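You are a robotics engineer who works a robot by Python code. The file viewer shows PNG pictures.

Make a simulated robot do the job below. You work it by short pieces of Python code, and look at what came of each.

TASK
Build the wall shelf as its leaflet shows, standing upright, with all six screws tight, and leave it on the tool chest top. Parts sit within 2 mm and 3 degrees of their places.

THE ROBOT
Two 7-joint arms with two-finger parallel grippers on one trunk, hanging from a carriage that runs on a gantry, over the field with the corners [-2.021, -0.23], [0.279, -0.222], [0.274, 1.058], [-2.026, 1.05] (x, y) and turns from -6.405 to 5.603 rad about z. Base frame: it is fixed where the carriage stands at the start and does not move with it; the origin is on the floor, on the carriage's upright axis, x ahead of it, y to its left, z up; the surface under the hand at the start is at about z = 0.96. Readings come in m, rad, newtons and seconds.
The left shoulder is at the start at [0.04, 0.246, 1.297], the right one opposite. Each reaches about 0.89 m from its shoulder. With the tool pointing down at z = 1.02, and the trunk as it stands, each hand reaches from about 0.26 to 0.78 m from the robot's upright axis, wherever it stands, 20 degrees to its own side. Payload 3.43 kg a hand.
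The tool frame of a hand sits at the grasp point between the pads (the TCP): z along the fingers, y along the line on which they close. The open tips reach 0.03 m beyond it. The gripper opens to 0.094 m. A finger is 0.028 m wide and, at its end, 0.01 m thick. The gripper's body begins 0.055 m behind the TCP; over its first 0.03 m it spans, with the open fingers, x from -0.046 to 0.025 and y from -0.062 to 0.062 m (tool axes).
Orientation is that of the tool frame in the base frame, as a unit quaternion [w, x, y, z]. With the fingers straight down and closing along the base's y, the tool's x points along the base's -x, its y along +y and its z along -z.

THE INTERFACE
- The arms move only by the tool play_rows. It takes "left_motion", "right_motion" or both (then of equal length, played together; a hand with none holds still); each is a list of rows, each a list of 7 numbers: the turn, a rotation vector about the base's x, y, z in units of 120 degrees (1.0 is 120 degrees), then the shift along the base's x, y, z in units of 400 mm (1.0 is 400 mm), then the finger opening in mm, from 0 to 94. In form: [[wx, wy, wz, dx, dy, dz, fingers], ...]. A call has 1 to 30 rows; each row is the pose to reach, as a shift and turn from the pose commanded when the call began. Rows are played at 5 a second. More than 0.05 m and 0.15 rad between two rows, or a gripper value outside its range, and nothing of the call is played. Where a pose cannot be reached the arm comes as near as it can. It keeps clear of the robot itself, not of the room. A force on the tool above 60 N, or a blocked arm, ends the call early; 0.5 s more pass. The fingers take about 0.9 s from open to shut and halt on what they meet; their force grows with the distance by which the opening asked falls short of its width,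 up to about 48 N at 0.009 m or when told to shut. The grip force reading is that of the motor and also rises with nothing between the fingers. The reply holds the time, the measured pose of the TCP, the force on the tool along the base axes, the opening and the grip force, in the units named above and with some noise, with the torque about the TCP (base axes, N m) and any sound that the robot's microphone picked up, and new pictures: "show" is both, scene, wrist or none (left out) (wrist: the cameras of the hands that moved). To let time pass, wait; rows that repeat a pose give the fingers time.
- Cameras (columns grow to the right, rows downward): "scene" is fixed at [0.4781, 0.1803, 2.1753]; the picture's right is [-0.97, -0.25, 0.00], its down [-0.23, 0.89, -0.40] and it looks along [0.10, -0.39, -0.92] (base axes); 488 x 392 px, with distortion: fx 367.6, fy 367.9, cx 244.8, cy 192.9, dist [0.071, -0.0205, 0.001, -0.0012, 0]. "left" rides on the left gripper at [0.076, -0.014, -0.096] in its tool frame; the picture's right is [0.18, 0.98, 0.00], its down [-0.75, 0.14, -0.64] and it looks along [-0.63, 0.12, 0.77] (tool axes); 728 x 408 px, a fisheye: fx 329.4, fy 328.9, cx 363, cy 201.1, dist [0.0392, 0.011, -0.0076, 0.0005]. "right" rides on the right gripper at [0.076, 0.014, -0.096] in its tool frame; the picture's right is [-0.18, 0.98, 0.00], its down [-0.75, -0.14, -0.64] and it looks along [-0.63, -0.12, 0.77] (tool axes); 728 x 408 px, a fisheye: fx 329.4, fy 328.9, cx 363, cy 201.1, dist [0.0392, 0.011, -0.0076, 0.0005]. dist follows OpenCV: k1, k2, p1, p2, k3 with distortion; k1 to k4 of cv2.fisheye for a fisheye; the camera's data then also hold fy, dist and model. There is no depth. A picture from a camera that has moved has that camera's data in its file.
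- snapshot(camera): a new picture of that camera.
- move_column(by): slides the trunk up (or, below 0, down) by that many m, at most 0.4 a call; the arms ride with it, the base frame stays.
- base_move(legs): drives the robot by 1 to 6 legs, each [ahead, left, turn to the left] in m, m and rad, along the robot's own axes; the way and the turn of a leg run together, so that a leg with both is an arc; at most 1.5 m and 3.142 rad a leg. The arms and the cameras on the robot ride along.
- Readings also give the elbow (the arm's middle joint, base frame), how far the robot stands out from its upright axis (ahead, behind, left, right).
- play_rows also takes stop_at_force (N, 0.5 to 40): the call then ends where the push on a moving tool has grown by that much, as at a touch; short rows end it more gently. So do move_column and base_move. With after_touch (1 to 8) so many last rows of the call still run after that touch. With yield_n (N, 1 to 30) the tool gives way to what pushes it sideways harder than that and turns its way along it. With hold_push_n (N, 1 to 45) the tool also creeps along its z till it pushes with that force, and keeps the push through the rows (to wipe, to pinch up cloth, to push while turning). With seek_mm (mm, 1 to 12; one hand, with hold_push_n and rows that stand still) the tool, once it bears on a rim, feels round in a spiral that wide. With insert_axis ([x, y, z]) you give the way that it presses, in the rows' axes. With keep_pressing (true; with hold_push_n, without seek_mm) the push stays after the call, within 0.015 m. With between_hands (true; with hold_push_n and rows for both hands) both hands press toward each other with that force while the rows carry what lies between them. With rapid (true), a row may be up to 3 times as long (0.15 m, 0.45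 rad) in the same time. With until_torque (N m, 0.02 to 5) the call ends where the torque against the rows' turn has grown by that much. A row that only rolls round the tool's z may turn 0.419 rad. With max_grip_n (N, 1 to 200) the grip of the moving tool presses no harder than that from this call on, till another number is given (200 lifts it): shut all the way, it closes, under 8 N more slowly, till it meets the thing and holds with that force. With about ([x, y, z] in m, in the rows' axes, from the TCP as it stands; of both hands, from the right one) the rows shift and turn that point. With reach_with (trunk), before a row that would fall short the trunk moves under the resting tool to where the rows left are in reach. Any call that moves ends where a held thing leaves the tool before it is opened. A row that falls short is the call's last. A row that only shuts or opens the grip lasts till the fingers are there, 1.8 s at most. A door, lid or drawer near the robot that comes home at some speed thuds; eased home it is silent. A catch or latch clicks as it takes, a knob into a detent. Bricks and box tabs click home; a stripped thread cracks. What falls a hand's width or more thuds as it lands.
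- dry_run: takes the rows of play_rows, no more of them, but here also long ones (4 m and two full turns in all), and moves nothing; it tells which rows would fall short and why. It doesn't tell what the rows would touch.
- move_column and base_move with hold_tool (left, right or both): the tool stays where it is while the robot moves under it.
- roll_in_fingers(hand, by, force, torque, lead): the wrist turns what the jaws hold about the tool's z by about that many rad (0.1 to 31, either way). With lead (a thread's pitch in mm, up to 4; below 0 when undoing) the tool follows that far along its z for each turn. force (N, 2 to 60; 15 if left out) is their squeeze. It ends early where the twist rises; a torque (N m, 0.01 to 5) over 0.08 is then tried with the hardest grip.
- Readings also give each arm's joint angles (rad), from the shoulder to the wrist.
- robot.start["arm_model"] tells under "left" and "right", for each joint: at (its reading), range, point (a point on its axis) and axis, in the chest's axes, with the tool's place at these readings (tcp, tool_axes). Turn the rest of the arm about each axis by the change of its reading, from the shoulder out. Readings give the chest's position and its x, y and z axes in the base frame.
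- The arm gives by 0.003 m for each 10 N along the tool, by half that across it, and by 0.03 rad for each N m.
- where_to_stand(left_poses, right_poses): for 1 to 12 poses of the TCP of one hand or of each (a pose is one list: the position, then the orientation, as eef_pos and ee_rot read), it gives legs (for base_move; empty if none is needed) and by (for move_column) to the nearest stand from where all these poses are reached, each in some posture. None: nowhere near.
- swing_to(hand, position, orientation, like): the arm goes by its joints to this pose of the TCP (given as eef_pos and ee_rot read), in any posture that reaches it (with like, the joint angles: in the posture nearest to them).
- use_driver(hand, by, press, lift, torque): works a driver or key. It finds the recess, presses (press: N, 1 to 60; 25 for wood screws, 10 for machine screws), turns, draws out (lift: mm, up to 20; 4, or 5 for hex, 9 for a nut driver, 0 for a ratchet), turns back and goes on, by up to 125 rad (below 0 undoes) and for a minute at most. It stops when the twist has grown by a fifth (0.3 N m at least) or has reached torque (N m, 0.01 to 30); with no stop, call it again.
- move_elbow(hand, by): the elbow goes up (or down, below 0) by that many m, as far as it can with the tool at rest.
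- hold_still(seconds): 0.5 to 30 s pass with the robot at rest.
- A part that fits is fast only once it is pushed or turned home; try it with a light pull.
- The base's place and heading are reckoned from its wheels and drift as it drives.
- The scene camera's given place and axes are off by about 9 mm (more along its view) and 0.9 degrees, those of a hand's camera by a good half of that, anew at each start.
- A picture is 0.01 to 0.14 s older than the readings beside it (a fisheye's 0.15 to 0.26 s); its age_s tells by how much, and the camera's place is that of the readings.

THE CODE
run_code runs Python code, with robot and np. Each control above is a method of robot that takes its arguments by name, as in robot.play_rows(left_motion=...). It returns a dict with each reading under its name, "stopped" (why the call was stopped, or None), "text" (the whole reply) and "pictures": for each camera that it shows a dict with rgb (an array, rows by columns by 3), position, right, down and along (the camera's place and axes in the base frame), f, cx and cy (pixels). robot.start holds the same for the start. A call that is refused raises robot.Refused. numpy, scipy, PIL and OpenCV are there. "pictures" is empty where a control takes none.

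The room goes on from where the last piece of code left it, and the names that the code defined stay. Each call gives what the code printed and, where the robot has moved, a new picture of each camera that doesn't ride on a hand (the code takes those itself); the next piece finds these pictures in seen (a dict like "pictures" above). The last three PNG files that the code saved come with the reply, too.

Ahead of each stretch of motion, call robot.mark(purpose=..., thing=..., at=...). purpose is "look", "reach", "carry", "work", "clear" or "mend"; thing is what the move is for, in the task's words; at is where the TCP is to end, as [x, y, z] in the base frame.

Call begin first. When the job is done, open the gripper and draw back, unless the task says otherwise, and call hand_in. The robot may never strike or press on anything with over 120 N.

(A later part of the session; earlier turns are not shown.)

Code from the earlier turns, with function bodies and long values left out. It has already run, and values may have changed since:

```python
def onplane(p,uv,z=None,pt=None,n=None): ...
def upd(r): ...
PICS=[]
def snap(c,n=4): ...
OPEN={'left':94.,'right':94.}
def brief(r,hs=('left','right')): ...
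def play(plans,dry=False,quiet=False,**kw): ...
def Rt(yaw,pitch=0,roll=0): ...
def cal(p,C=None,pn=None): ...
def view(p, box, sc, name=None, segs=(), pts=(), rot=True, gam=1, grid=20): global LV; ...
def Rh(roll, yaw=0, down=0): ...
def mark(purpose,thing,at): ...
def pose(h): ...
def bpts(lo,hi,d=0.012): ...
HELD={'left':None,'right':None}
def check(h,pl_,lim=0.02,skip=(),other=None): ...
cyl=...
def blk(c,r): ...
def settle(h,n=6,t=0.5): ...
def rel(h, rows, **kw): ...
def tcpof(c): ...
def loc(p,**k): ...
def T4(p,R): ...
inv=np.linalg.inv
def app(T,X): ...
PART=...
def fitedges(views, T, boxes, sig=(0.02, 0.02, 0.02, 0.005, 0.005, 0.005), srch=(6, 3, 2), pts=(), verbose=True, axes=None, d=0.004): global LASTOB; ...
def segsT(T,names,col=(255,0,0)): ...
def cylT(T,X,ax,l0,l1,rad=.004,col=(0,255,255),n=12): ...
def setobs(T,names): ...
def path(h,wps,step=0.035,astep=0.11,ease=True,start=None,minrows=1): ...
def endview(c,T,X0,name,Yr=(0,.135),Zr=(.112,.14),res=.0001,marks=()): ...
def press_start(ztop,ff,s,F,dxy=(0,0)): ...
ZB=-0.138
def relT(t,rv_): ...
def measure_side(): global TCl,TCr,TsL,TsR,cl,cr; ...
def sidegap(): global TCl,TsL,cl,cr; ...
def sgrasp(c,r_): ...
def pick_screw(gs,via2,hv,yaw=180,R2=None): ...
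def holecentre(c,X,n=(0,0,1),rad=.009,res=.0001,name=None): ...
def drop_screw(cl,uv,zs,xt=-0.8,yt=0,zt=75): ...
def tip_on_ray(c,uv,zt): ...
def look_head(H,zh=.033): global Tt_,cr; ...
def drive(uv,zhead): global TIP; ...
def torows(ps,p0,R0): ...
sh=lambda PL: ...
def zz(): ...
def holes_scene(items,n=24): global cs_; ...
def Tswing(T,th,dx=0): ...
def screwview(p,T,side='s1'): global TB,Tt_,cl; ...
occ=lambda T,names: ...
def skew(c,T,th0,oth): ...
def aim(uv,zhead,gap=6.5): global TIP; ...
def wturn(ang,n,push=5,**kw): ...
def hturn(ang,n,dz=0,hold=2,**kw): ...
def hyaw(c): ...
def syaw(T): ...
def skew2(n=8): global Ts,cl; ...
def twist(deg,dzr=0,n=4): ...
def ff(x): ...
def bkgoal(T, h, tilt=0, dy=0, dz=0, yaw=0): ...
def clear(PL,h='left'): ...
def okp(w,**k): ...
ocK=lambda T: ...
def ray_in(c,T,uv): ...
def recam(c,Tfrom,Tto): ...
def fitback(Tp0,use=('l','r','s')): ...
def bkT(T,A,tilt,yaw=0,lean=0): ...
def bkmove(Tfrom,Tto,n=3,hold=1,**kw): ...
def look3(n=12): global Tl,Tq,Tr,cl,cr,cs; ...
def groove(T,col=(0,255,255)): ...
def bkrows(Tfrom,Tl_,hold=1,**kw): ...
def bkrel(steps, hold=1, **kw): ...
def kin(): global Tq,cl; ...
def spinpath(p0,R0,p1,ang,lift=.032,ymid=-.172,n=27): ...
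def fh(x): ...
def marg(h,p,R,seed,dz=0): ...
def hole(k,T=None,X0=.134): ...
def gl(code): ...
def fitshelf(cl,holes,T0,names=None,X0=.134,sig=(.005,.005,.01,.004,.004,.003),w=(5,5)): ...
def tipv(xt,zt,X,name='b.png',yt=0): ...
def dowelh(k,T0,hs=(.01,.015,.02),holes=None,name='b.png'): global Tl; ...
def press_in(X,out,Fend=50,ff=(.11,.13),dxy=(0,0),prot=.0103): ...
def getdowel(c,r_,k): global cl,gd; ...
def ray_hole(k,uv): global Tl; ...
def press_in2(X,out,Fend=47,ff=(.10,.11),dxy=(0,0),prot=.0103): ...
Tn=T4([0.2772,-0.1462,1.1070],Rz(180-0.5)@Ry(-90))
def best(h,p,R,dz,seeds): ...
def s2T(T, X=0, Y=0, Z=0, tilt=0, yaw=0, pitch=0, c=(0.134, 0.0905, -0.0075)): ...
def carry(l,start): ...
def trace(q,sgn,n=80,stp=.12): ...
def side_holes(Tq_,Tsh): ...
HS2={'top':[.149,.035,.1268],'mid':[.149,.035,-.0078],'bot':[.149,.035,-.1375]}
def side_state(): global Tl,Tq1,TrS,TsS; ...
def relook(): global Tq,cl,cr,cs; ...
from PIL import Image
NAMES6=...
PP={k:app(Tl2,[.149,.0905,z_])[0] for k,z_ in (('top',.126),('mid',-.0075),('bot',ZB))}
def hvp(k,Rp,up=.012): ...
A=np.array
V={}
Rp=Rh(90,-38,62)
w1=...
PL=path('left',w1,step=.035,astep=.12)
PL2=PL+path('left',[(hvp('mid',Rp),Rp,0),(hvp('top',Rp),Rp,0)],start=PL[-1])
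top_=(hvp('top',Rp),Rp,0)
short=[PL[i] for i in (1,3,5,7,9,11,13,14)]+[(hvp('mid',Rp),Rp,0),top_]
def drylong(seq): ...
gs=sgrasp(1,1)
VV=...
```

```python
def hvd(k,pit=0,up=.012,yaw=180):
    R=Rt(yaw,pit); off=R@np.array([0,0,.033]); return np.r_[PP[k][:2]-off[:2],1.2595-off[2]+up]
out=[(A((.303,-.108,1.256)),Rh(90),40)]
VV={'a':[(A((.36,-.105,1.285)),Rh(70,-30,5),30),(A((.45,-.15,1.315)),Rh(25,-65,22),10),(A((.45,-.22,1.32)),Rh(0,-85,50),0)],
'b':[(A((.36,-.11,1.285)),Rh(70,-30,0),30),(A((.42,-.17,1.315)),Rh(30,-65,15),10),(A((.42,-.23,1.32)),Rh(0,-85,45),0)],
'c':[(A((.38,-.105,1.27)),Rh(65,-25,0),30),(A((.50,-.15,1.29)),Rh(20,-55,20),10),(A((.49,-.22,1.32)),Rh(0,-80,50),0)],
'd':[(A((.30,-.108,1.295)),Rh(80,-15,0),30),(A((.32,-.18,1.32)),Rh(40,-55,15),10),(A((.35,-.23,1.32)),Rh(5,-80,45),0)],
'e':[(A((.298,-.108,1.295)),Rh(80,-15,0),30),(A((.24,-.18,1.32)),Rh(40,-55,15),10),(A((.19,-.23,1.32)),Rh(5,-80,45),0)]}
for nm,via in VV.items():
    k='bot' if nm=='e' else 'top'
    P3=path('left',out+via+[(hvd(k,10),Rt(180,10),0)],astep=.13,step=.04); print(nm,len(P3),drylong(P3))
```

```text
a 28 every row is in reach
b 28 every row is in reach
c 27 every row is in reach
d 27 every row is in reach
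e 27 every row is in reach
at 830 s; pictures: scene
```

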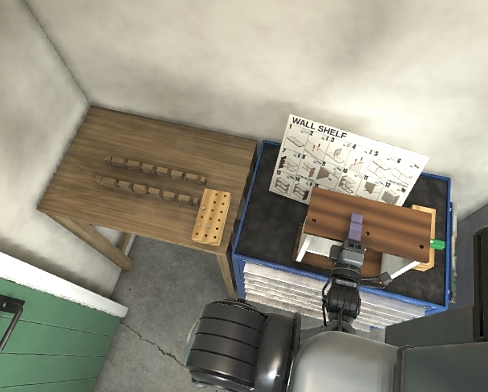

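```python
via=[(A((.298,-.108,1.30)),Rh(80,-15,0),30),(A((.25,-.17,1.34)),Rh(40,-55,15),10),(A((.19,-.225,1.335)),Rh(5,-80,45),0)]
for pit in (0,8):
    PL=path('left',out+via+[(hvd('bot',pit),Rt(180,pit),0)],astep=.12,step=.04); print(pit,len(PL),drylong(PL))
    check('left',PL,other=('right',pose('right'),46),lim=.03)
    seq=PL[::2]+[PL[-1]]+[(hvd('bot',pit,-.02),Rt(180,pit),0),(hvd('mid',0),Rt(180),0),(hvd('top',0),Rt(180),0),(hvd('top',0,-.02),Rt(180),0),(A((.5,-.25,1.32)),Rt(180),0),(A((.6,-.24,1.25)),Rt(180),0),(A((.69,-.2,1.13)),Rt(180),0),(gs,Rt(180),20)]
    print(drylong(seq))
print(np.round([a[0] for a in PL],3))
```

```text
0 31 every row is in reach
rows 31 close: {('tip', 'mid'): (0.011, 0), ('tip', 'A_s2'): (0.0064, 3), ('fing', 'mid'): (0.0108, 0), ('fing', 'A_s2'): (0.0103, 0), ('body', 'A_s2'): (0.0255, 12)}
every row is in reach
8 30 every row is in reach
rows 30 close: {('tip', 'mid'): (0.011, 0), ('tip', 'A_s2'): (0.0064, 3), ('fing', 'mid'): (0.0108, 0), ('fing', 'A_s2'): (0.0103, 0), ('body', 'A_s2'): (0.0254, 12)}
every row is in reach
[[ 0.302 -0.169  1.254]
 [ 0.303 -0.13   1.255]
 [ 0.302 -0.108  1.263]
 [ 0.3   -0.108  1.279]
 [ 0.299 -0.108  1.295]
 [ 0.294 -0.113  1.303]
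 [ 0.289 -0.12   1.307]
 [ 0.284 -0.126  1.312]
 [ 0.279 -0.133  1.316]
 [ 0.273 -0.14   1.32 ]
 [ 0.268 -0.146  1.325]
 [ 0.263 -0.153  1.329]
 [ 0.258 -0.16   1.334]
 [ 0.253 -0.167  1.338]
 [ 0.247 -0.173  1.34 ]
 [ 0.24  -0.179  1.339]
 [ 0.233 -0.185  1.339]
 [ 0.227 -0.191  1.338]
 [ 0.22  -0.198  1.337]
 [ 0.213 -0.204  1.337]
 [ 0.207 -0.21   1.336]
 [ 0.2   -0.216  1.336]
 [ 0.193 -0.222  1.335]
 [ 0.186 -0.226  1.332]
 [ 0.178 -0.229  1.327]
 [ 0.17  -0.231  1.322]
 [ 0.162 -0.234  1.317]
 [ 0.154 -0.236  1.312]
 [ 0.146 -0.238  1.307]
 [ 0.142 -0.24   1.304]]
at 830 s; pictures: scene
```

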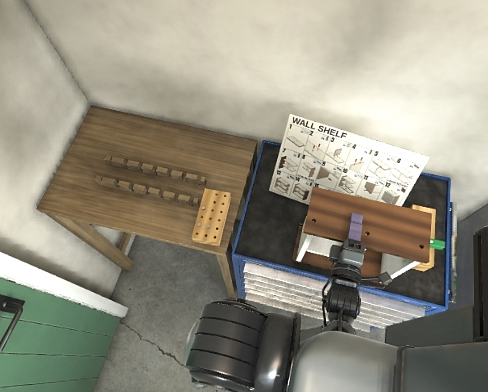

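```python
out=[(A((.303,-.100,1.255)),Rh(90),40)]
via=[(A((.298,-.101,1.30)),Rh(80,-15,0),30),(A((.25,-.165,1.34)),Rh(40,-55,15),10),(A((.19,-.225,1.335)),Rh(5,-80,45),0)]
hv=hvd('bot',0); PL=path('left',out+via+[(hv,Rt(180),0)],astep=.125,step=.032); print(len(PL)); t_=drylong(PL); print(t_)
check('left',PL,other=('right',pose('right'),46),lim=.03); print(np.round([a[0] for a in PL[:7]],3))
if 'short' not in t_:
    mark('reach','right side panel',hv); r=play({'left':PL})
    cl=cal(settle('left',8)); view(cl,(0,0,728,408),2,'a.png',rot=False,segs=segsT(Tn,['s2']))
```

```text
30
every row is in reach
rows 30 close: {('tip', 'mid'): (0.0109, 0), ('tip', 'A_s2'): (0.0101, 1), ('fing', 'mid'): (0.0107, 0), ('fing', 'A_s2'): (0.0107, 0), ('body', 'mid'): (0.0286, 0), ('body', 'A_s2'): (0.0282, 12)}
[[ 0.302 -0.173  1.253]
 [ 0.302 -0.141  1.254]
 [ 0.303 -0.109  1.255]
 [ 0.302 -0.1    1.268]
 [ 0.3   -0.101  1.286]
 [ 0.297 -0.102  1.301]
 [ 0.291 -0.11   1.306]]
t=836.4 stopped=None
 left p=[0.139, -0.2421, 1.3045] q=[0.001, 1.0, 0.002, 0.001] F=[-0.9, -0.5, 0.0] T=[-0.03, -0.01, -0.01] open=0.0 gf=36.8 j=[1.72, -0.23, -1.81, 1.27, -1.35, 0.22, 1.5]
 left joints allow a turn about the tool's z of: [4.887, -1.571]
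 stops so far: 1, the hardest at 74 N
at 837 s; pictures: scene, a.png
```

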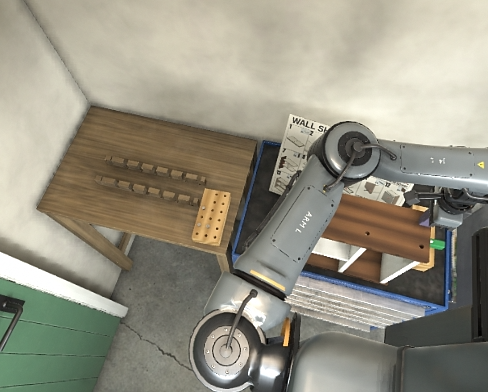

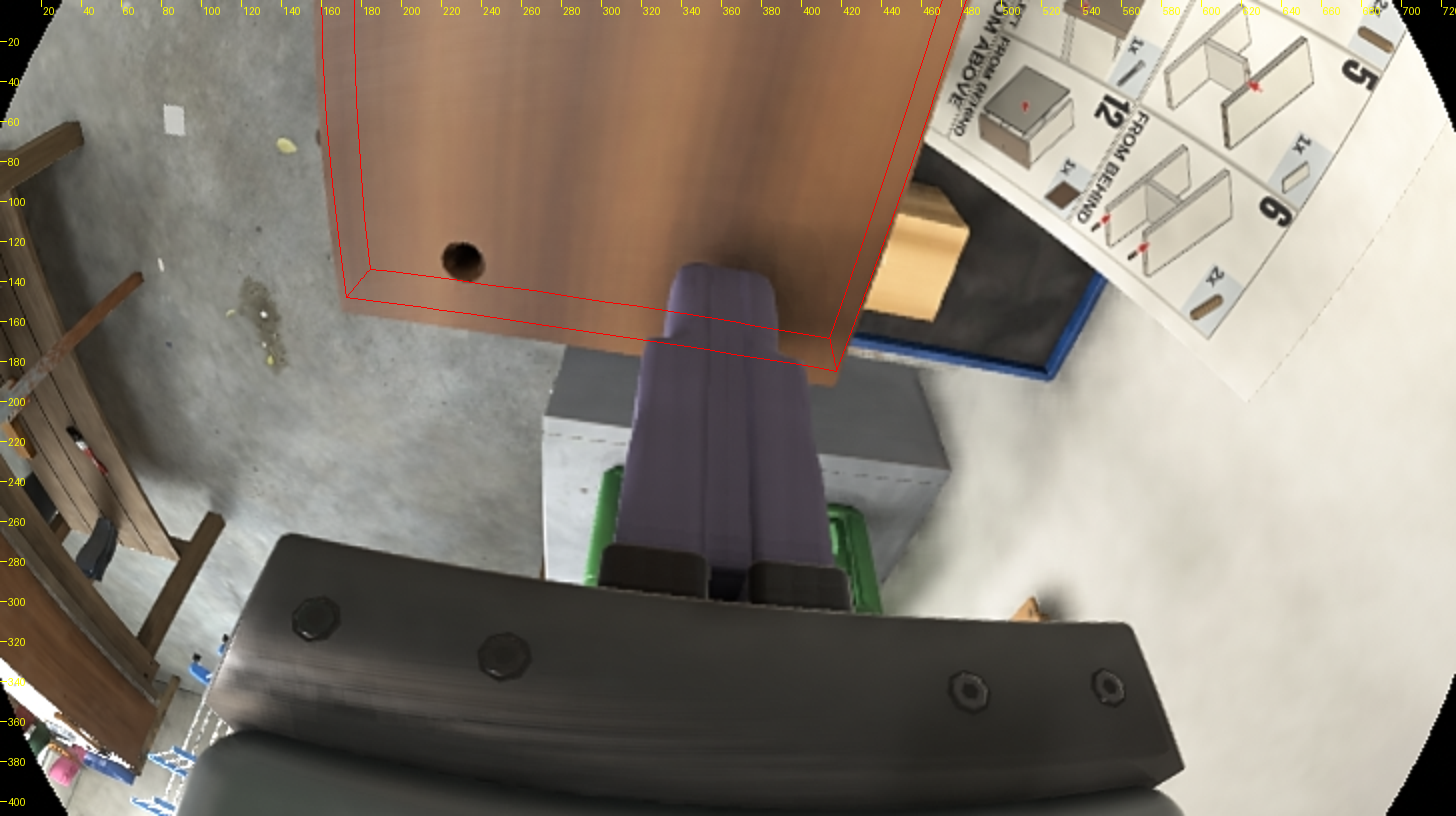

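```python
def s2fit(p,T0,tag=''):
    c=loc(p); Tt=T4(*tcpof(c))
    T=fitedges([(c,[])],T0,[PART['s2']],sig=(.003,.003,.02,.004,.004,.004),srch=(9,5,3,2))
    print(tag,'dowel line',np.round(app(T,[[.149,.0905,z] for z in (.126,-.0075,ZB)]),4).tolist(),'tcp',np.round(Tt[:3,3],4))
    print('  tips in side frame',np.round(app(inv(T)@Tt,[0,0,.033])[0]*1000,1))
    return c,T,Tt
pb0=PICS[-1]
T0=Tn.copy(); T0[:3,3]+=[-.002,-.002,.003]
c_,Tb0,Tt0=s2fit(pb0,T0)
view(c_,(100,0,520,230),3,'a.png',rot=False,segs=segsT(Tb0,['s2']))
cs=cal(snap('scene',30)); view(cs,(280,170,460,300),7,'c.png',gam=.9,rot=False)
```

```text
located left 60 0.07 [-0.9 -2.3  5.7  0.4 -3.3 -0.3]
delta (mrad,mm) [-0.5  0.6  2.7 -0.2 -1.3 -0.4] sd [2.75 2.61 1.8  0.14 0.21 0.31] [(60, 0.08)]
 dowel line [[0.4003, -0.2407, 1.2585], [0.2668, -0.2399, 1.2586], [0.1363, -0.2391, 1.2587]] tcp [ 0.1394 -0.2436  1.3036]
  tips in side frame [ 160.9   95.1 -134.8]
at 837 s; pictures: a.png, c.png
```

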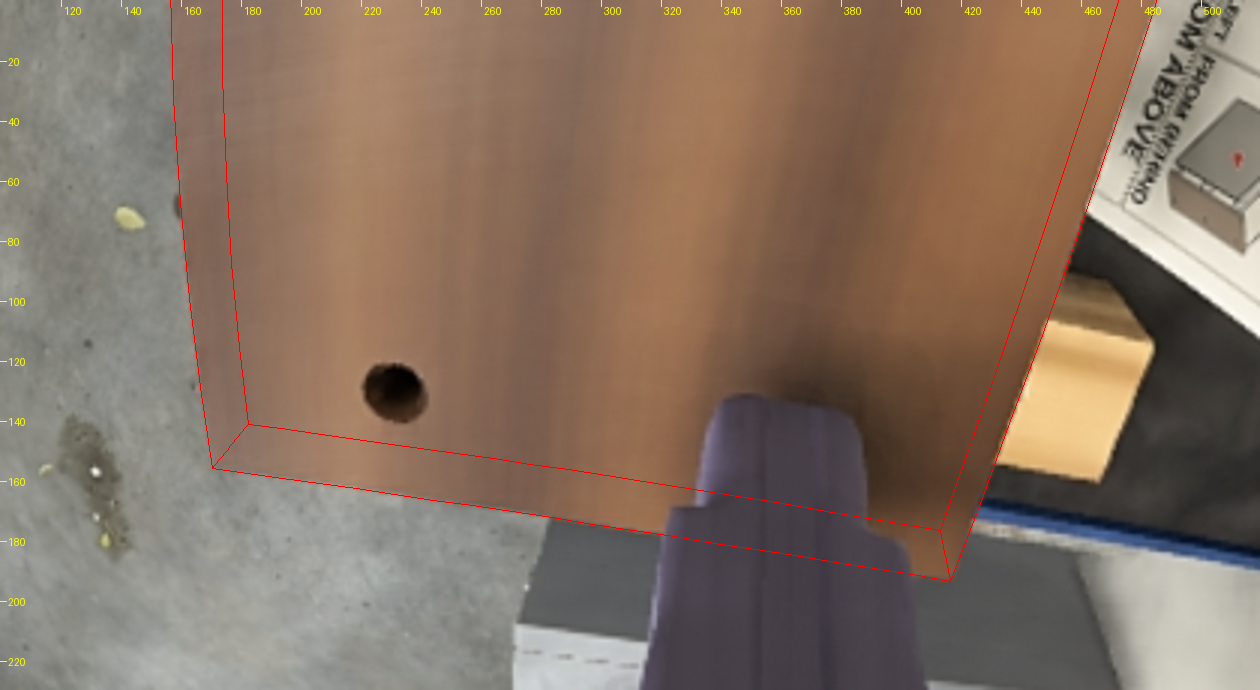

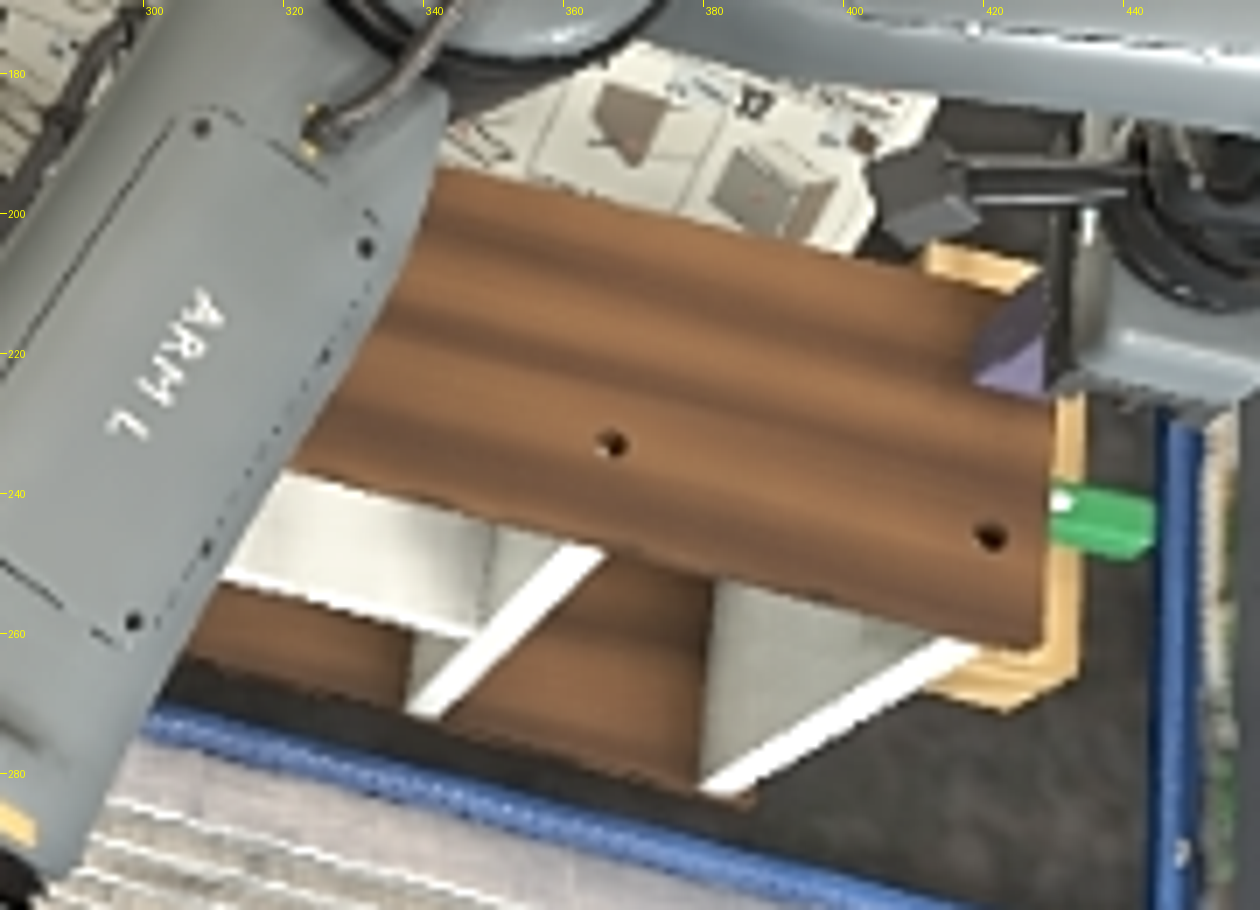

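```python
mark('work','right side panel',[0.139,-0.241,1.2885])
def press_side(gap,dx=0,dy=0,s1=15,Fend=48,ff=(.10,.11),k=2.45):
    pa=pose('left')[0]
    rows=[(dx*.6,dy*.6,-(gap-2)*.6,0),(dx,dy,-(gap-2),0)]+[(dx+ff[0]*e,dy+ff[1]*e,-gap-e,0) for e in np.linspace(0,s1,5)[1:]]; rows+=[rows[-1]]*2
    r=rel('left',rows); tot=np.array(rows[-1][:3],float)
    for it in range(2):
        if r['stopped']: return pa,None
        F=np.array(r['left_mean force']); print('moved',np.round((pose('left')[0]-pa)*1000,1),'F',F)
        e=(Fend-F[2])/k
        if e<1.5: break
        d=np.array([ff[0]*e+F[0]/4,ff[1]*e+F[1]/4,-e]); n=int(np.ceil(e/3.5))
        r=rel('left',[(*(d*f),0) for f in np.linspace(0,1,n+1)[1:]]+[(*d,0)]*2); tot+=d
    print('moved',np.round((pose('left')[0]-pa)*1000,1),'commanded',np.round(tot,1))
    return pa,tot
pa,tot=press_side(11.9,dx=-1,dy=2)
pb1=snap('left',8); c_,Tb1,Tt1=s2fit(pb1,Tb0)
view(c_,(100,0,520,230),3,'a.png',rot=False,segs=segsT(Tb0,['s2']))
```

```text
t=838.5 stopped=None
 left p=[0.1381, -0.2384, 1.2886] q=[0.001, 1.0, 0.003, 0.002] F=[1.7, 2.9, 26.6] T=[0.15, -0.46, 0.05] open=0.0 gf=36.4 j=[1.76, -0.26, -1.92, 1.29, -1.24, 0.28, 1.56]
 left_mean force: [1.89, 3.02, 27.01]
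 right_mean force: [0.32, -0.19, -2.64]
 left joints allow a turn about the tool's z of: [4.887, -1.571]
 stops so far: 1, the hardest at 74 N
moved [ -0.2   2.  -15.2] F [ 1.89  3.02 27.01]
t=839.6 stopped=None
 left p=[0.1381, -0.2384, 1.2884] q=[0.004, 1.0, 0.002, 0.004] F=[1.0, 2.3, 48.9] T=[0.16, -0.64, 0.0] open=0.0 gf=37.0 j=[1.76, -0.26, -1.92, 1.29, -1.24, 0.28, 1.56]
 left_mean force: [0.68, 2.5, 48.1]
 right_mean force: [-0.33, -0.51, -3.35]
 left joints allow a turn about the tool's z of: [4.887, -1.571]
 stops so far: 1, the hardest at 74 N
moved [ -1.4   2.  -14.7] F [ 0.68  2.5  48.1 ]
moved [ -1.4   2.  -14.7] commanded [  1.8   5.3 -35.5]
located left 59 0.07 [-1.  -1.5  6.1  0.1 -2.8 -1.3]
delta (mrad,mm) [  0.5 -15.9  -0.   -0.9  -0.1  -1.8] sd [2.82 4.26 2.06 0.19 0.24 0.46] [(60, 0.1)]
 dowel line [[0.3993, -0.2408, 1.2588], [0.2658, -0.24, 1.2567], [0.1353, -0.2392, 1.2547]] tcp [ 0.1377 -0.2411  1.2879]
  tips in side frame [ 149.1   92.6 -135.3]
at 840 s; pictures: scene, a.png
```

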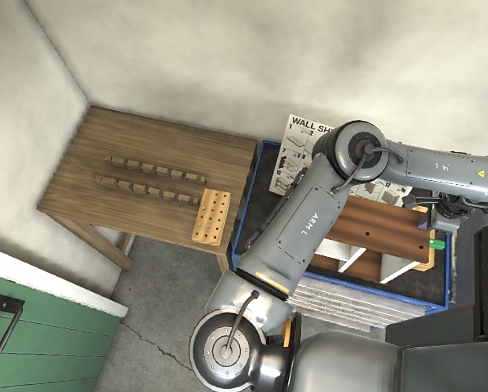

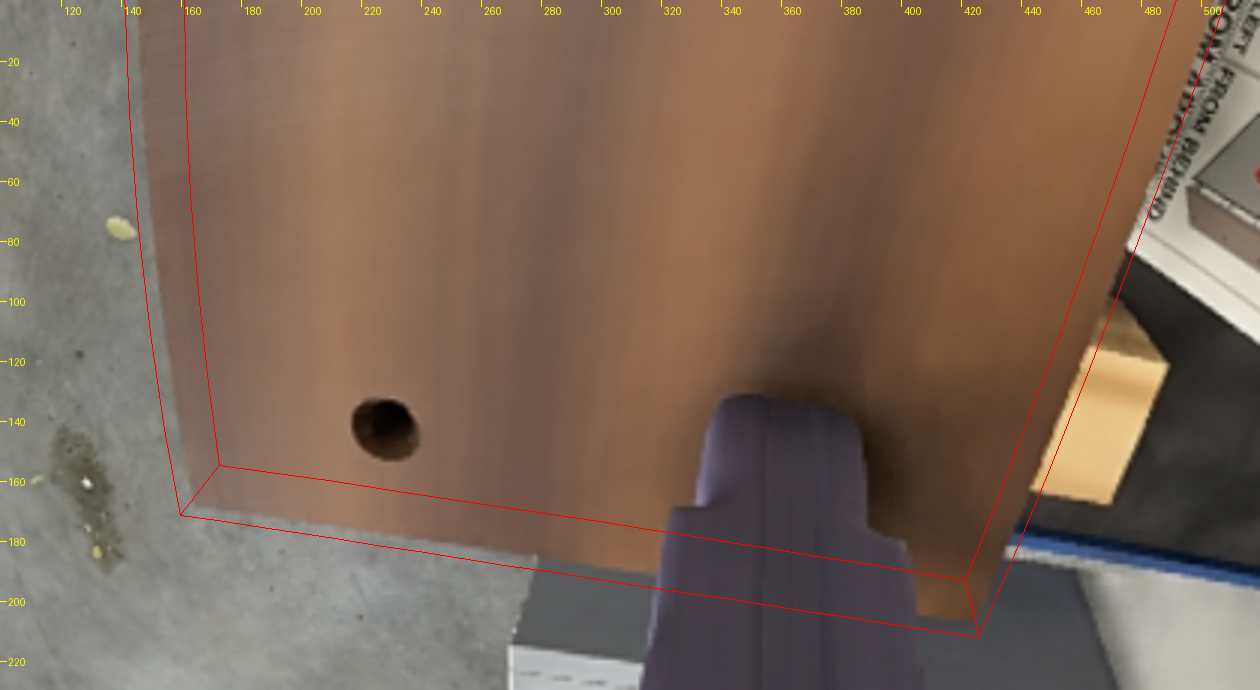

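```python
def playcmd(h,PL,pc,Rc,**kw):
    r=upd(robot.play_rows(**{h+'_motion':torows(PL,pc,Rc)},**kw)); OPEN[h]=PL[-1][2]; brief(r,[h]); return r
pc=pa+tot/1000; R=Rt(180); pm=pose('left')[0]
hv=np.array([0.3985,-0.2415,1.3005])
PL=[(pc+(pm-pc)*.5,R,0),(pm.copy(),R,0),(pm+[0.002,0,.012],R,0)]
PL+=path('left',[(A((.19,-.24,1.31)),R,0),(A((.36,-.241,1.31)),R,0),(hv,R,0)],start=PL[-1],step=.04)
print(np.round([a[0] for a in PL],3))
d=robot.dry_run(left_motion=torows(PL,pc,R)); print(d['text'])
if 'short' not in d['text']:
    mark('reach','right side panel',hv); r=playcmd('left',PL,pc,R)
    pt0=settle('left',8); c_,Tt0_,Tt1=s2fit(pt0,Tb1)
    view(c_,(0,0,728,408),2,'a.png',rot=False,segs=segsT(Tt0_,['s2']))
```

```text
[[ 0.139 -0.236  1.279]
 [ 0.137 -0.238  1.289]
 [ 0.139 -0.238  1.301]
 [ 0.16  -0.239  1.305]
 [ 0.196 -0.24   1.31 ]
 [ 0.234 -0.24   1.31 ]
 [ 0.271 -0.24   1.31 ]
 [ 0.308 -0.241  1.31 ]
 [ 0.346 -0.241  1.31 ]
 [ 0.382 -0.241  1.305]
 [ 0.398 -0.242  1.3  ]]
every row is in reach
t=842.3 stopped=None
 left p=[0.3985, -0.244, 1.3013] q=[0.002, 1.0, 0.0, -0.001] F=[0.8, 0.2, -0.3] T=[0.0, 0.02, 0.01] open=0.0 gf=37.4 j=[1.9, 0.47, -2.05, 1.92, -1.16, 0.16, 1.41]
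 left joints allow a turn about the tool's z of: [4.538, -1.571]
 stops so far: 1, the hardest at 74 N
located left 223 0.08 [-4.  -1.   4.2  0.2 -0.1 -0.8]
delta (mrad,mm) [ 1.1  2.5 -1.   0.9  1.  -0.4] sd [2.95 2.41 1.38 0.07 0.14 0.34] [(113, 0.09)]
 dowel line [[0.4001, -0.2399, 1.258], [0.2666, -0.239, 1.2563], [0.1362, -0.2381, 1.2546]] tcp [ 0.3987 -0.2437  1.3007]
  tips in side frame [158.7  94.5 124.6]
at 843 s; pictures: scene, a.png
```

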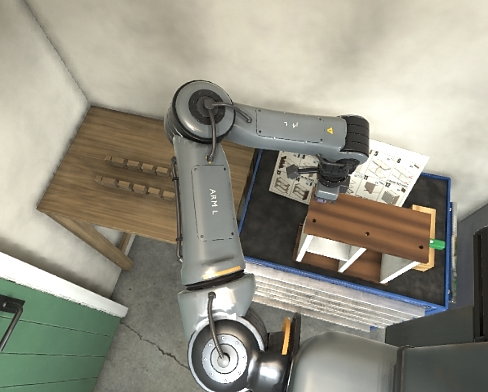

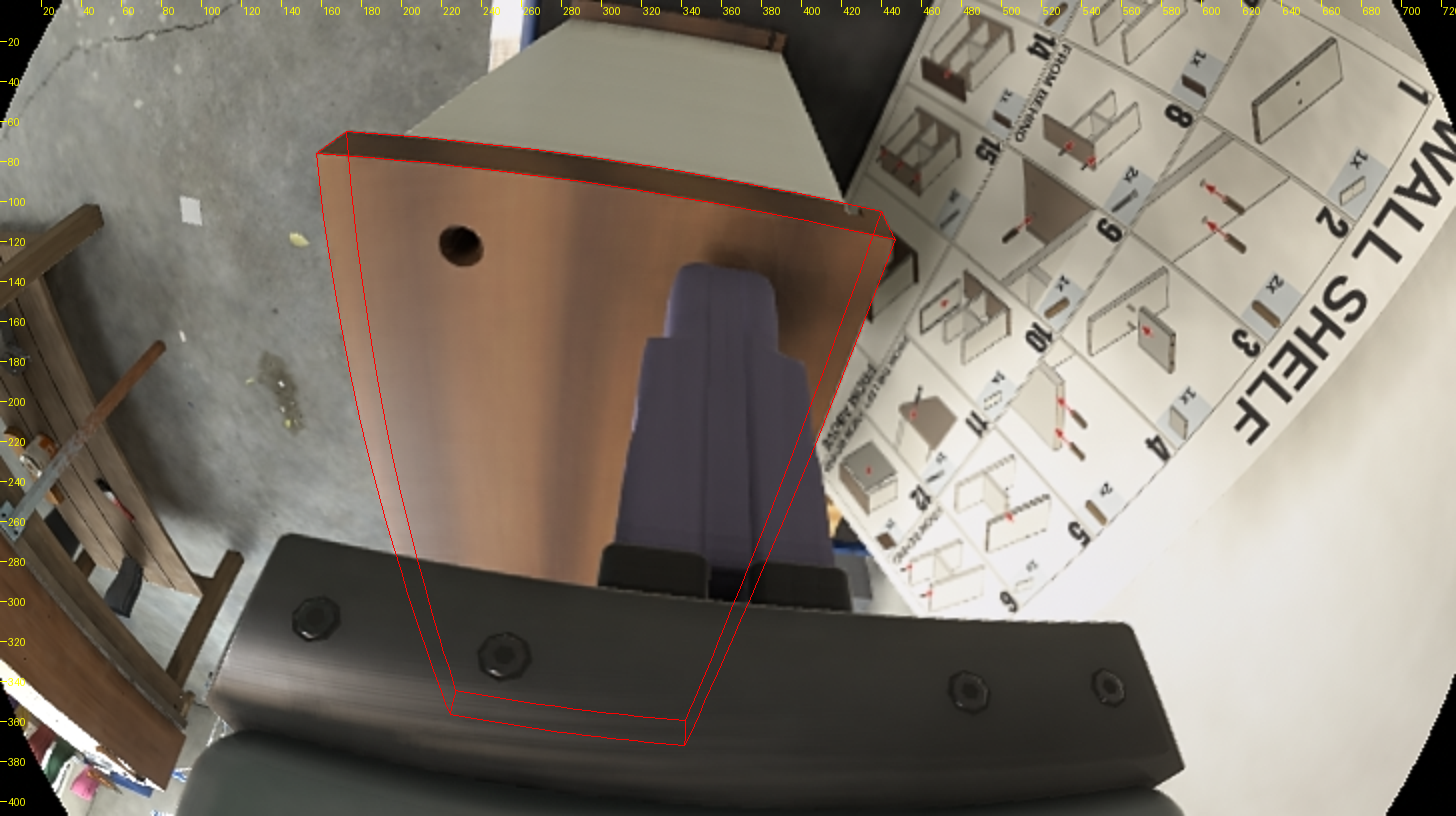

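```python
mark('work','right side panel',[0.399,-0.241,1.2885])
pa,tot=press_side(9.7,dx=1,dy=3,s1=17,Fend=46,k=2.7)
pt1=snap('left',8); c_,Tt1_,Tt1=s2fit(pt1,Tt0_)
view(c_,(140,0,470,230),4,'a.png',rot=False,segs=segsT(Tt1_,['s2']))
```

```text
t=844.4 stopped=None
 left p=[0.3999, -0.24, 1.2886] q=[0.002, 1.0, 0.0, 0.0] F=[0.6, 4.4, 34.6] T=[0.19, -0.16, -0.01] open=0.0 gf=36.5 j=[1.88, 0.46, -2.08, 1.93, -1.13, 0.13, 1.42]
 left_mean force: [0.34, 3.65, 35.25]
 right_mean force: [-0.2, 0.18, -2.99]
 left joints allow a turn about the tool's z of: [4.538, -1.571]
 stops so far: 1, the hardest at 74 N
moved [  1.6   3.  -12.7] F [ 0.34  3.65 35.25]
t=845.3 stopped=None
 left p=[0.3999, -0.2399, 1.2886] q=[0.003, 1.0, 0.001, 0.0] F=[-0.9, 4.0, 44.4] T=[0.22, -0.23, 0.01] open=0.0 gf=37.2 j=[1.88, 0.46, -2.08, 1.93, -1.13, 0.13, 1.42]
 left_mean force: [-0.07, 3.92, 43.99]
 right_mean force: [-0.01, -0.06, -3.07]
 left joints allow a turn about the tool's z of: [4.538, -1.571]
 stops so far: 1, the hardest at 74 N
moved [  1.6   3.1 -12.6] F [-0.07  3.92 43.99]
moved [  1.6   3.1 -12.6] commanded [  3.2   6.2 -30.7]
located left 214 0.08 [-3.7  0.1  2.8  0.2 -0.5 -0.8]
delta (mrad,mm) [ 0.4 13.1  0.3  0.2 -0.2 -1.5] sd [2.79 2.91 1.47 0.07 0.14 0.39] [(110, 0.07)]
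 dowel line [[0.4005, -0.2401, 1.2547], [0.267, -0.2392, 1.2548], [0.1365, -0.2383, 1.2548]] tcp [ 0.4003 -0.2409  1.2881]
  tips in side frame [149.4  91.7 125.7]
at 845 s; pictures: scene, a.png
```

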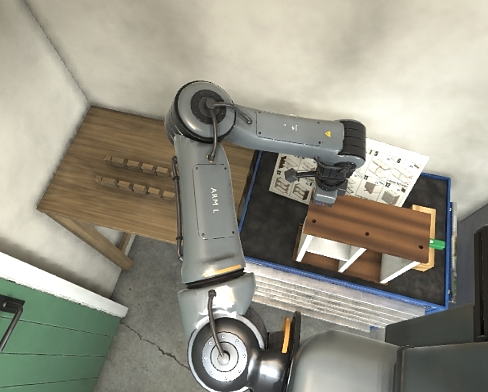

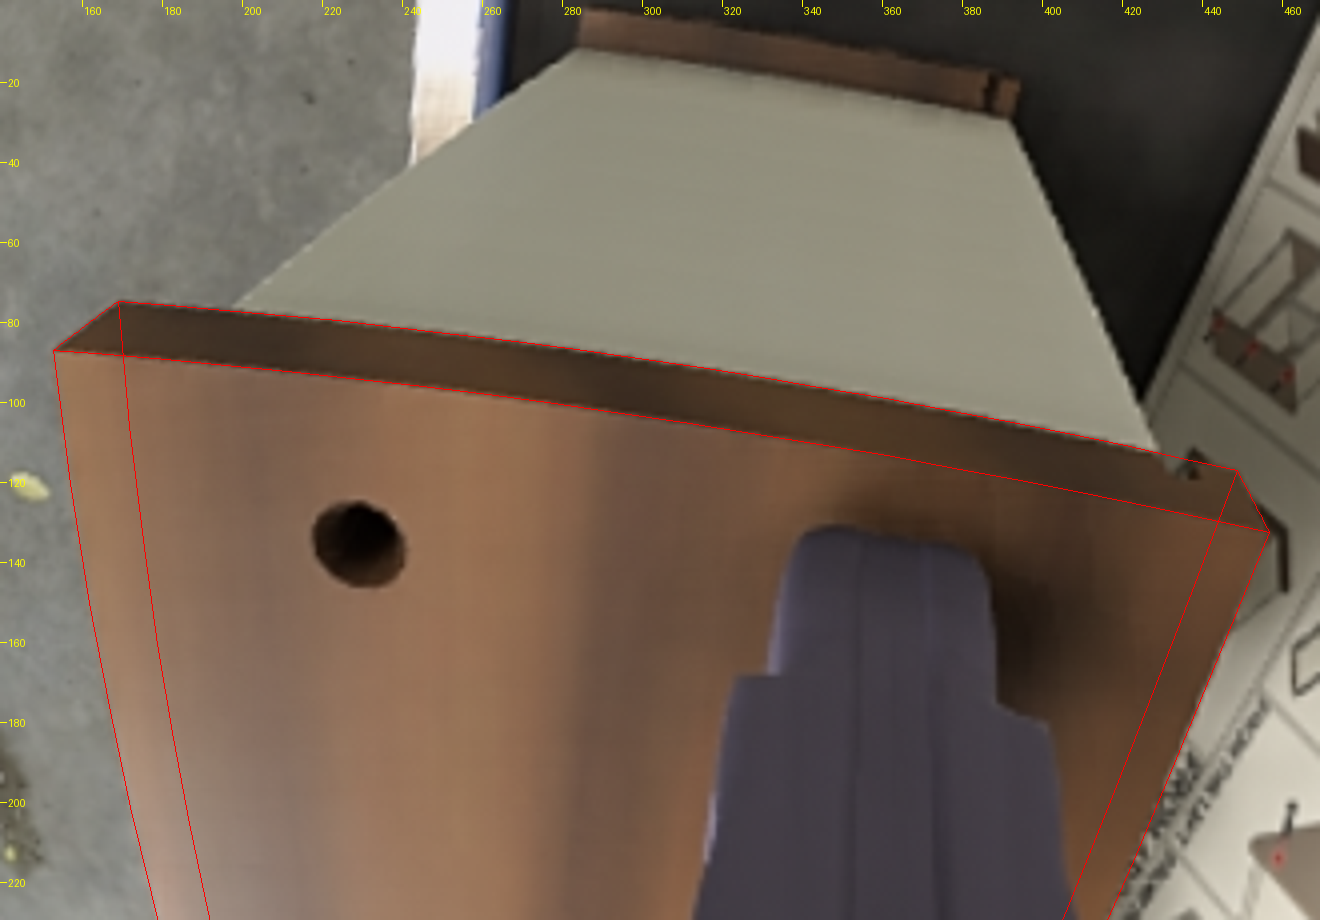

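```python
TS2=Tt1_.copy(); setobs(TS2,NAMES6)
pc=pa+tot/1000; R=Rt(180); pm=pose('left')[0]
gs=sgrasp(1,1); hv=gs+[0,0,.03]
PL=[(pc+(pm-pc)*.5,R,0),(pm.copy(),R,0),(pm+[0.003,0,.012],R,0)]
PL+=path('left',[(A((.47,-.245,1.305)),R,10),(A((.58,-.24,1.25)),R,20),(A((.69,-.195,1.13)),R,20),(hv,R,20)],start=PL[-1],step=.04)
check('left',PL[3:],skip=('block',))
d=robot.dry_run(left_motion=torows(PL,pc,R)); print(len(PL),d['text'])
if 'short' not in d['text']:
    mark('reach','screw',gs); r=playcmd('left',PL,pc,R)
    p=settle('left',8); cl=cal(p)
    S=sum([cyl(blk(c,r_)+[0,0,0],1.003,1.041,rad=.005,col=(0,255,0)) for c,r_ in ((1,1),(2,1),(2,3))],[])
    view(cl,(240,0,520,220),4,'a.png',rot=False,segs=S)
print(blk(1,1))
```

```text
rows 12 close: {('tip', 'A_s2'): (0.0174, 0)}
15 every row is in reach
t=848.7 stopped=None
 left p=[0.7149, -0.1781, 1.0678] q=[-0.001, 1.0, 0.001, -0.002] F=[-0.2, -0.3, -0.1] T=[-0.02, -0.01, -0.01] open=0.0192 gf=0.0 j=[1.35, 1.12, -2.15, 1.61, -0.8, -0.12, 0.47]
 left joints allow a turn about the tool's z of: [3.491, -2.618]
 stops so far: 1, the hardest at 74 N
[ 0.7143 -0.1788  0.    ]
at 849 s; pictures: scene, a.png
```

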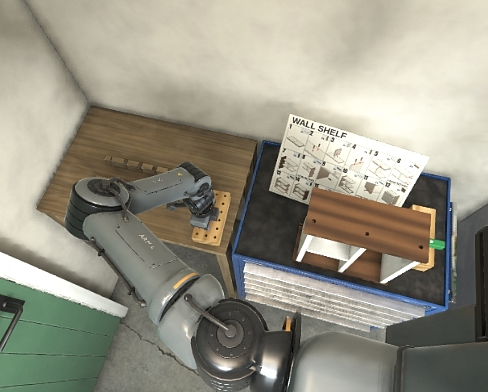

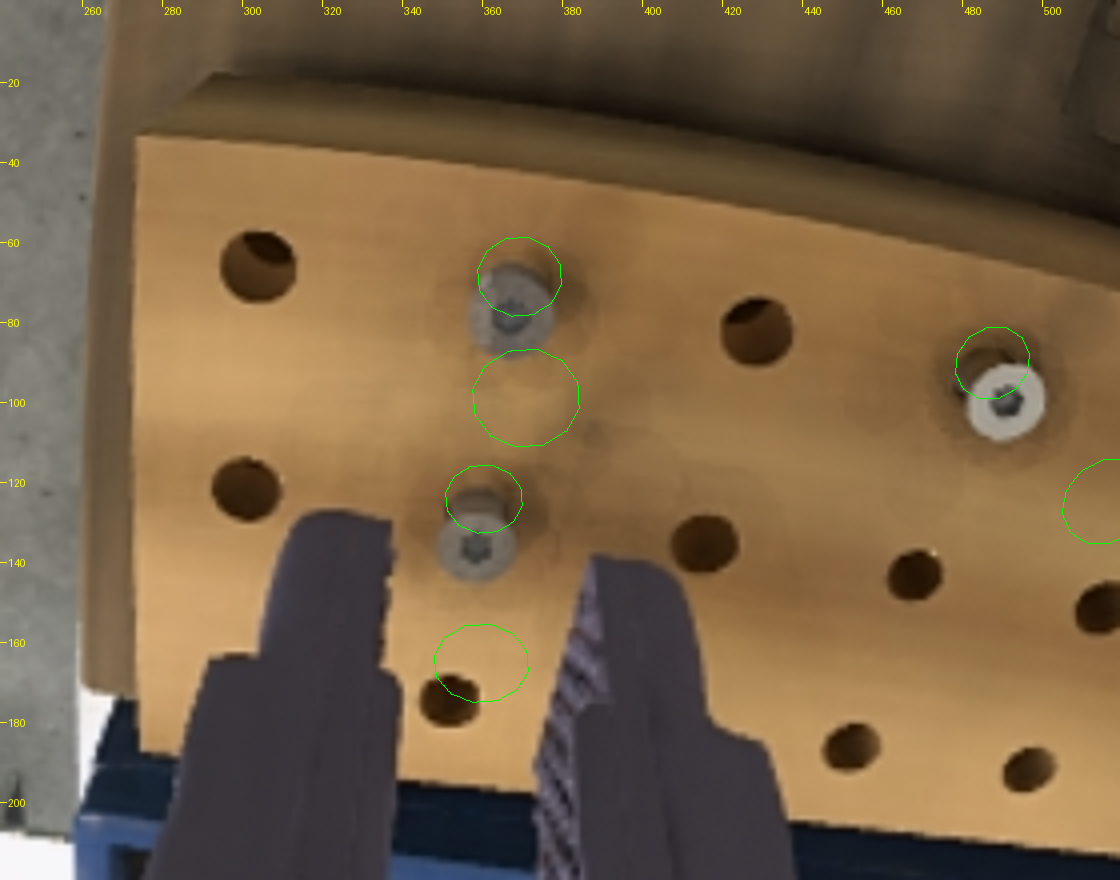

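```python
for uv,(c,r_) in zip([(358.2,136.0),(366.8,77.6),(490.5,99.3)],((1,1),(2,1),(2,3))):
    print(np.round(onplane(cl,np.array([uv]),z=1.012)[0],4),blk(c,r_))
HW={k:app(TS2,HS2[k])[0] for k in HS2}; print(HW, HS2)
hvb=HW['bot']+[0,0,.075+.010]
via2=[(A((.67,-.20,1.17)),Rt(180)),(A((.56,-.215,1.30)),Rt(180)),(A((.45,-.205,1.352)),Rt(180)),(A((.2,-.187,1.352)),Rt(180))]
P2=path('left',[(gs+[0,0,.055],R,0)]+[(v[0],v[1],0) for v in via2]+[(hvb,R,0),(hvb-[0,0,.028],R,0)],step=.04); print(drylong(P2))
HELD['left']=bpts((-.004,-.004,.03),(.004,.004,.075)); check('left',P2[:-2],other=('right',pose('right'),46),lim=.03); HELD['left']=None
```

```text
[ 0.7122 -0.1781  1.012 ] [ 0.7143 -0.1788  0.    ]
[ 0.7427 -0.1765  1.012 ] [ 0.7443 -0.1775  0.    ]
[ 0.7455 -0.2363  1.012 ] [ 0.7469 -0.2374  0.    ]
{'top': array([ 0.4017, -0.1846,  1.2548]), 'mid': array([ 0.2671, -0.1837,  1.2549]), 'bot': array([ 0.1374, -0.1828,  1.2549])} {'top': [0.149, 0.035, 0.1268], 'mid': [0.149, 0.035, -0.0078], 'bot': [0.149, 0.035, -0.1375]}
every row is in reach
rows 18 close: {('held', 'block'): (-0.0046, 0), ('held', 'A_s2'): (0.0156, 17)}
at 849 s; pictures: scene
```

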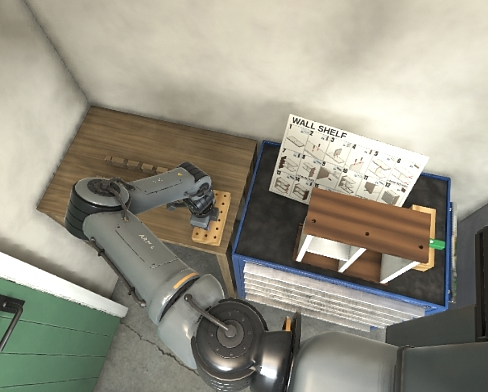

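```python
gs=sgrasp(1,1)+[-.001,.0007,0]
p=pick_screw(gs,via2,hvb)
if p is not None: screwview(p,TS2,'s2')
```

```text
rows 19 close: {('held', 'block'): (0.0159, 0), ('held', 'A_s2'): (0.01, 18)}
dry(26 rows): every row is in reach
t=850.7 stopped=None
 left p=[0.7132, -0.1782, 1.0366] q=[0.004, 1.0, 0.004, 0.0] F=[-0.2, -0.6, 0.0] T=[-0.02, -0.03, -0.01] open=0.008 gf=47.9 j=[1.24, 1.08, -2.1, 1.54, -0.74, -0.13, 0.45]
 left_mean force: [-0.11, 0.05, -0.23]
 right_mean force: [-0.06, 0.01, -3.35]
 left joints allow a turn about the tool's z of: [3.491, -2.618]
 stops so far: 1, the hardest at 74 N
grasp err [ 0.1767  0.3596 -1.7717]
t=855.6 stopped=None
 left p=[0.1377, -0.1847, 1.3407] q=[-0.004, 1.0, -0.001, 0.003] F=[0.0, 0.2, -0.1] T=[0.01, 0.02, 0.05] open=0.0084 gf=48.7 j=[1.92, -0.22, -1.86, 1.53, -1.22, 0.36, 1.76]
 left joints allow a turn about the tool's z of: [2.793, -1.222]
 stops so far: 1, the hardest at 74 N
located left 54 0.07 [-0.5 -0.4  4.7 -0.9 -1.6 -0.4]
delta (mrad,mm) [ 0.4  0.6  0.4 -0.2 -1.3 -0.3] sd [2.67 2.52 1.7  0.14 0.21 0.28] [(65, 0.12)]
[ 0.2748 -0.1497  1.1057] rotvec deg [127.21  -0.53 127.09]
   left {0: (1, -0.89), 5: (19, 0.0), 10: (18, 0.0), 11: (27, -0.02)}
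at 856 s; pictures: scene, a.png, b.png
```

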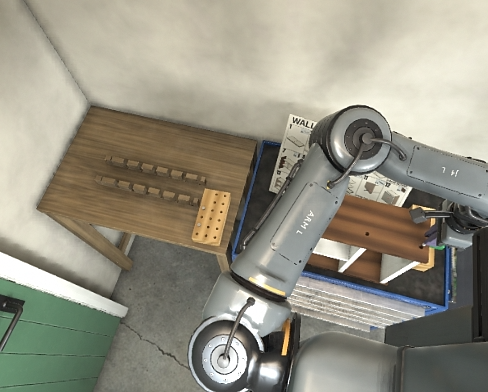

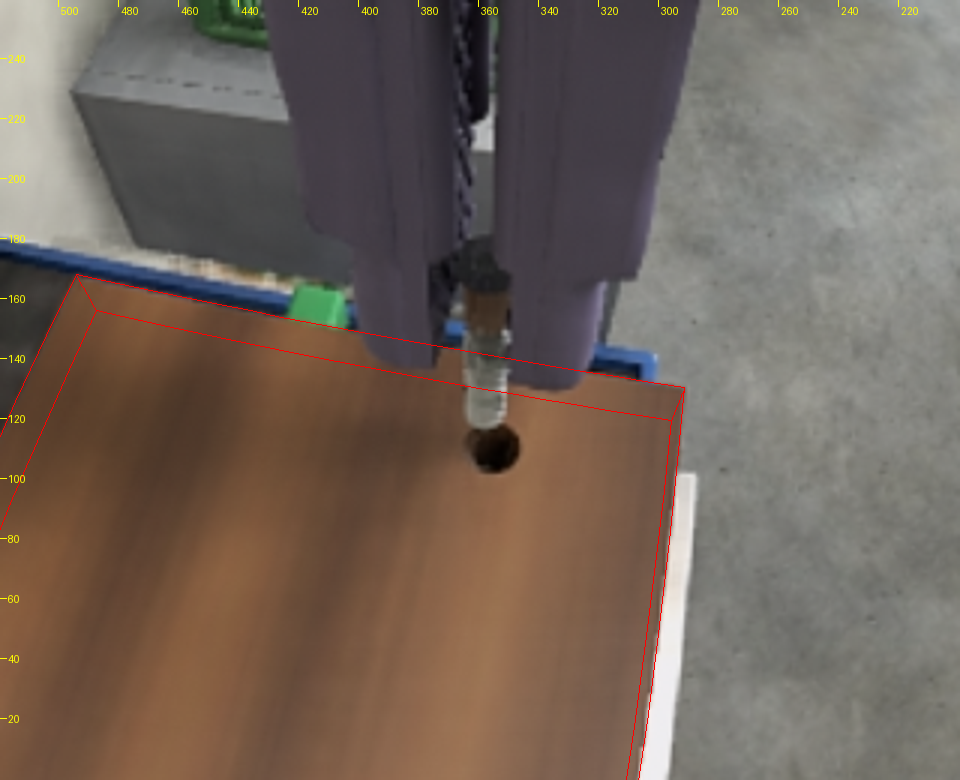

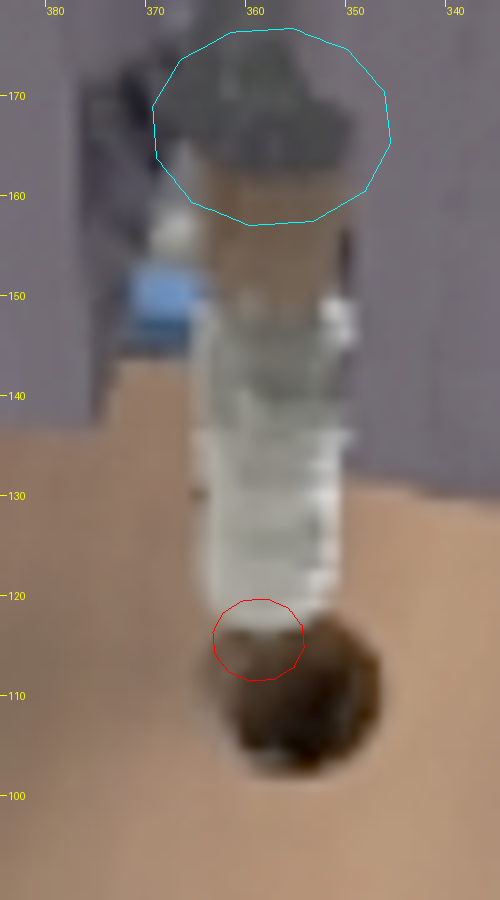

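```python
c_=[(q['id'],q['st'].get('time_s'),q['st'].get('left_eef_pos'),q['st'].get('left_opening')) for q in PICS if q.get('cam')=='left' and 'st' in q and .0078<q['st'].get('left_opening',0)<.0092 and q['st']['left_eef_pos'][2]>1.27]
for a in c_: print(a)
ims=[]
for a in c_[-8:]:
    q=cal(PICS[a[0]]); Tq_=T4(*tcpof(q))
    ims.append(view(q,(342,98,376,188),8,None,gam=.7,grid=10,segs=cylT(Tq_,[0,0,0],2,.075,.075,rad=.0025,col=(255,0,0))[:12]))
Image.fromarray(np.hstack([np.array(i) for i in ims])).save('a.png')
```

```text
(98, 311.8, [0.2594, -0.2436, 1.3282], 0.0087)
(99, 314.7, [0.2596, -0.2423, 1.2992], 0.0087)
(101, 325.6, [0.3929, -0.2427, 1.3246], 0.0086)
(102, 328.5, [0.3942, -0.2422, 1.2989], 0.0086)
(152, 511.1, [0.2259, -0.2454, 1.3267], 0.0083)
(153, 514.2, [0.2234, -0.245, 1.2985], 0.0083)
(250, 856.1, [0.1375, -0.1847, 1.3407], 0.0084)
at 856 s; pictures: a.png
```

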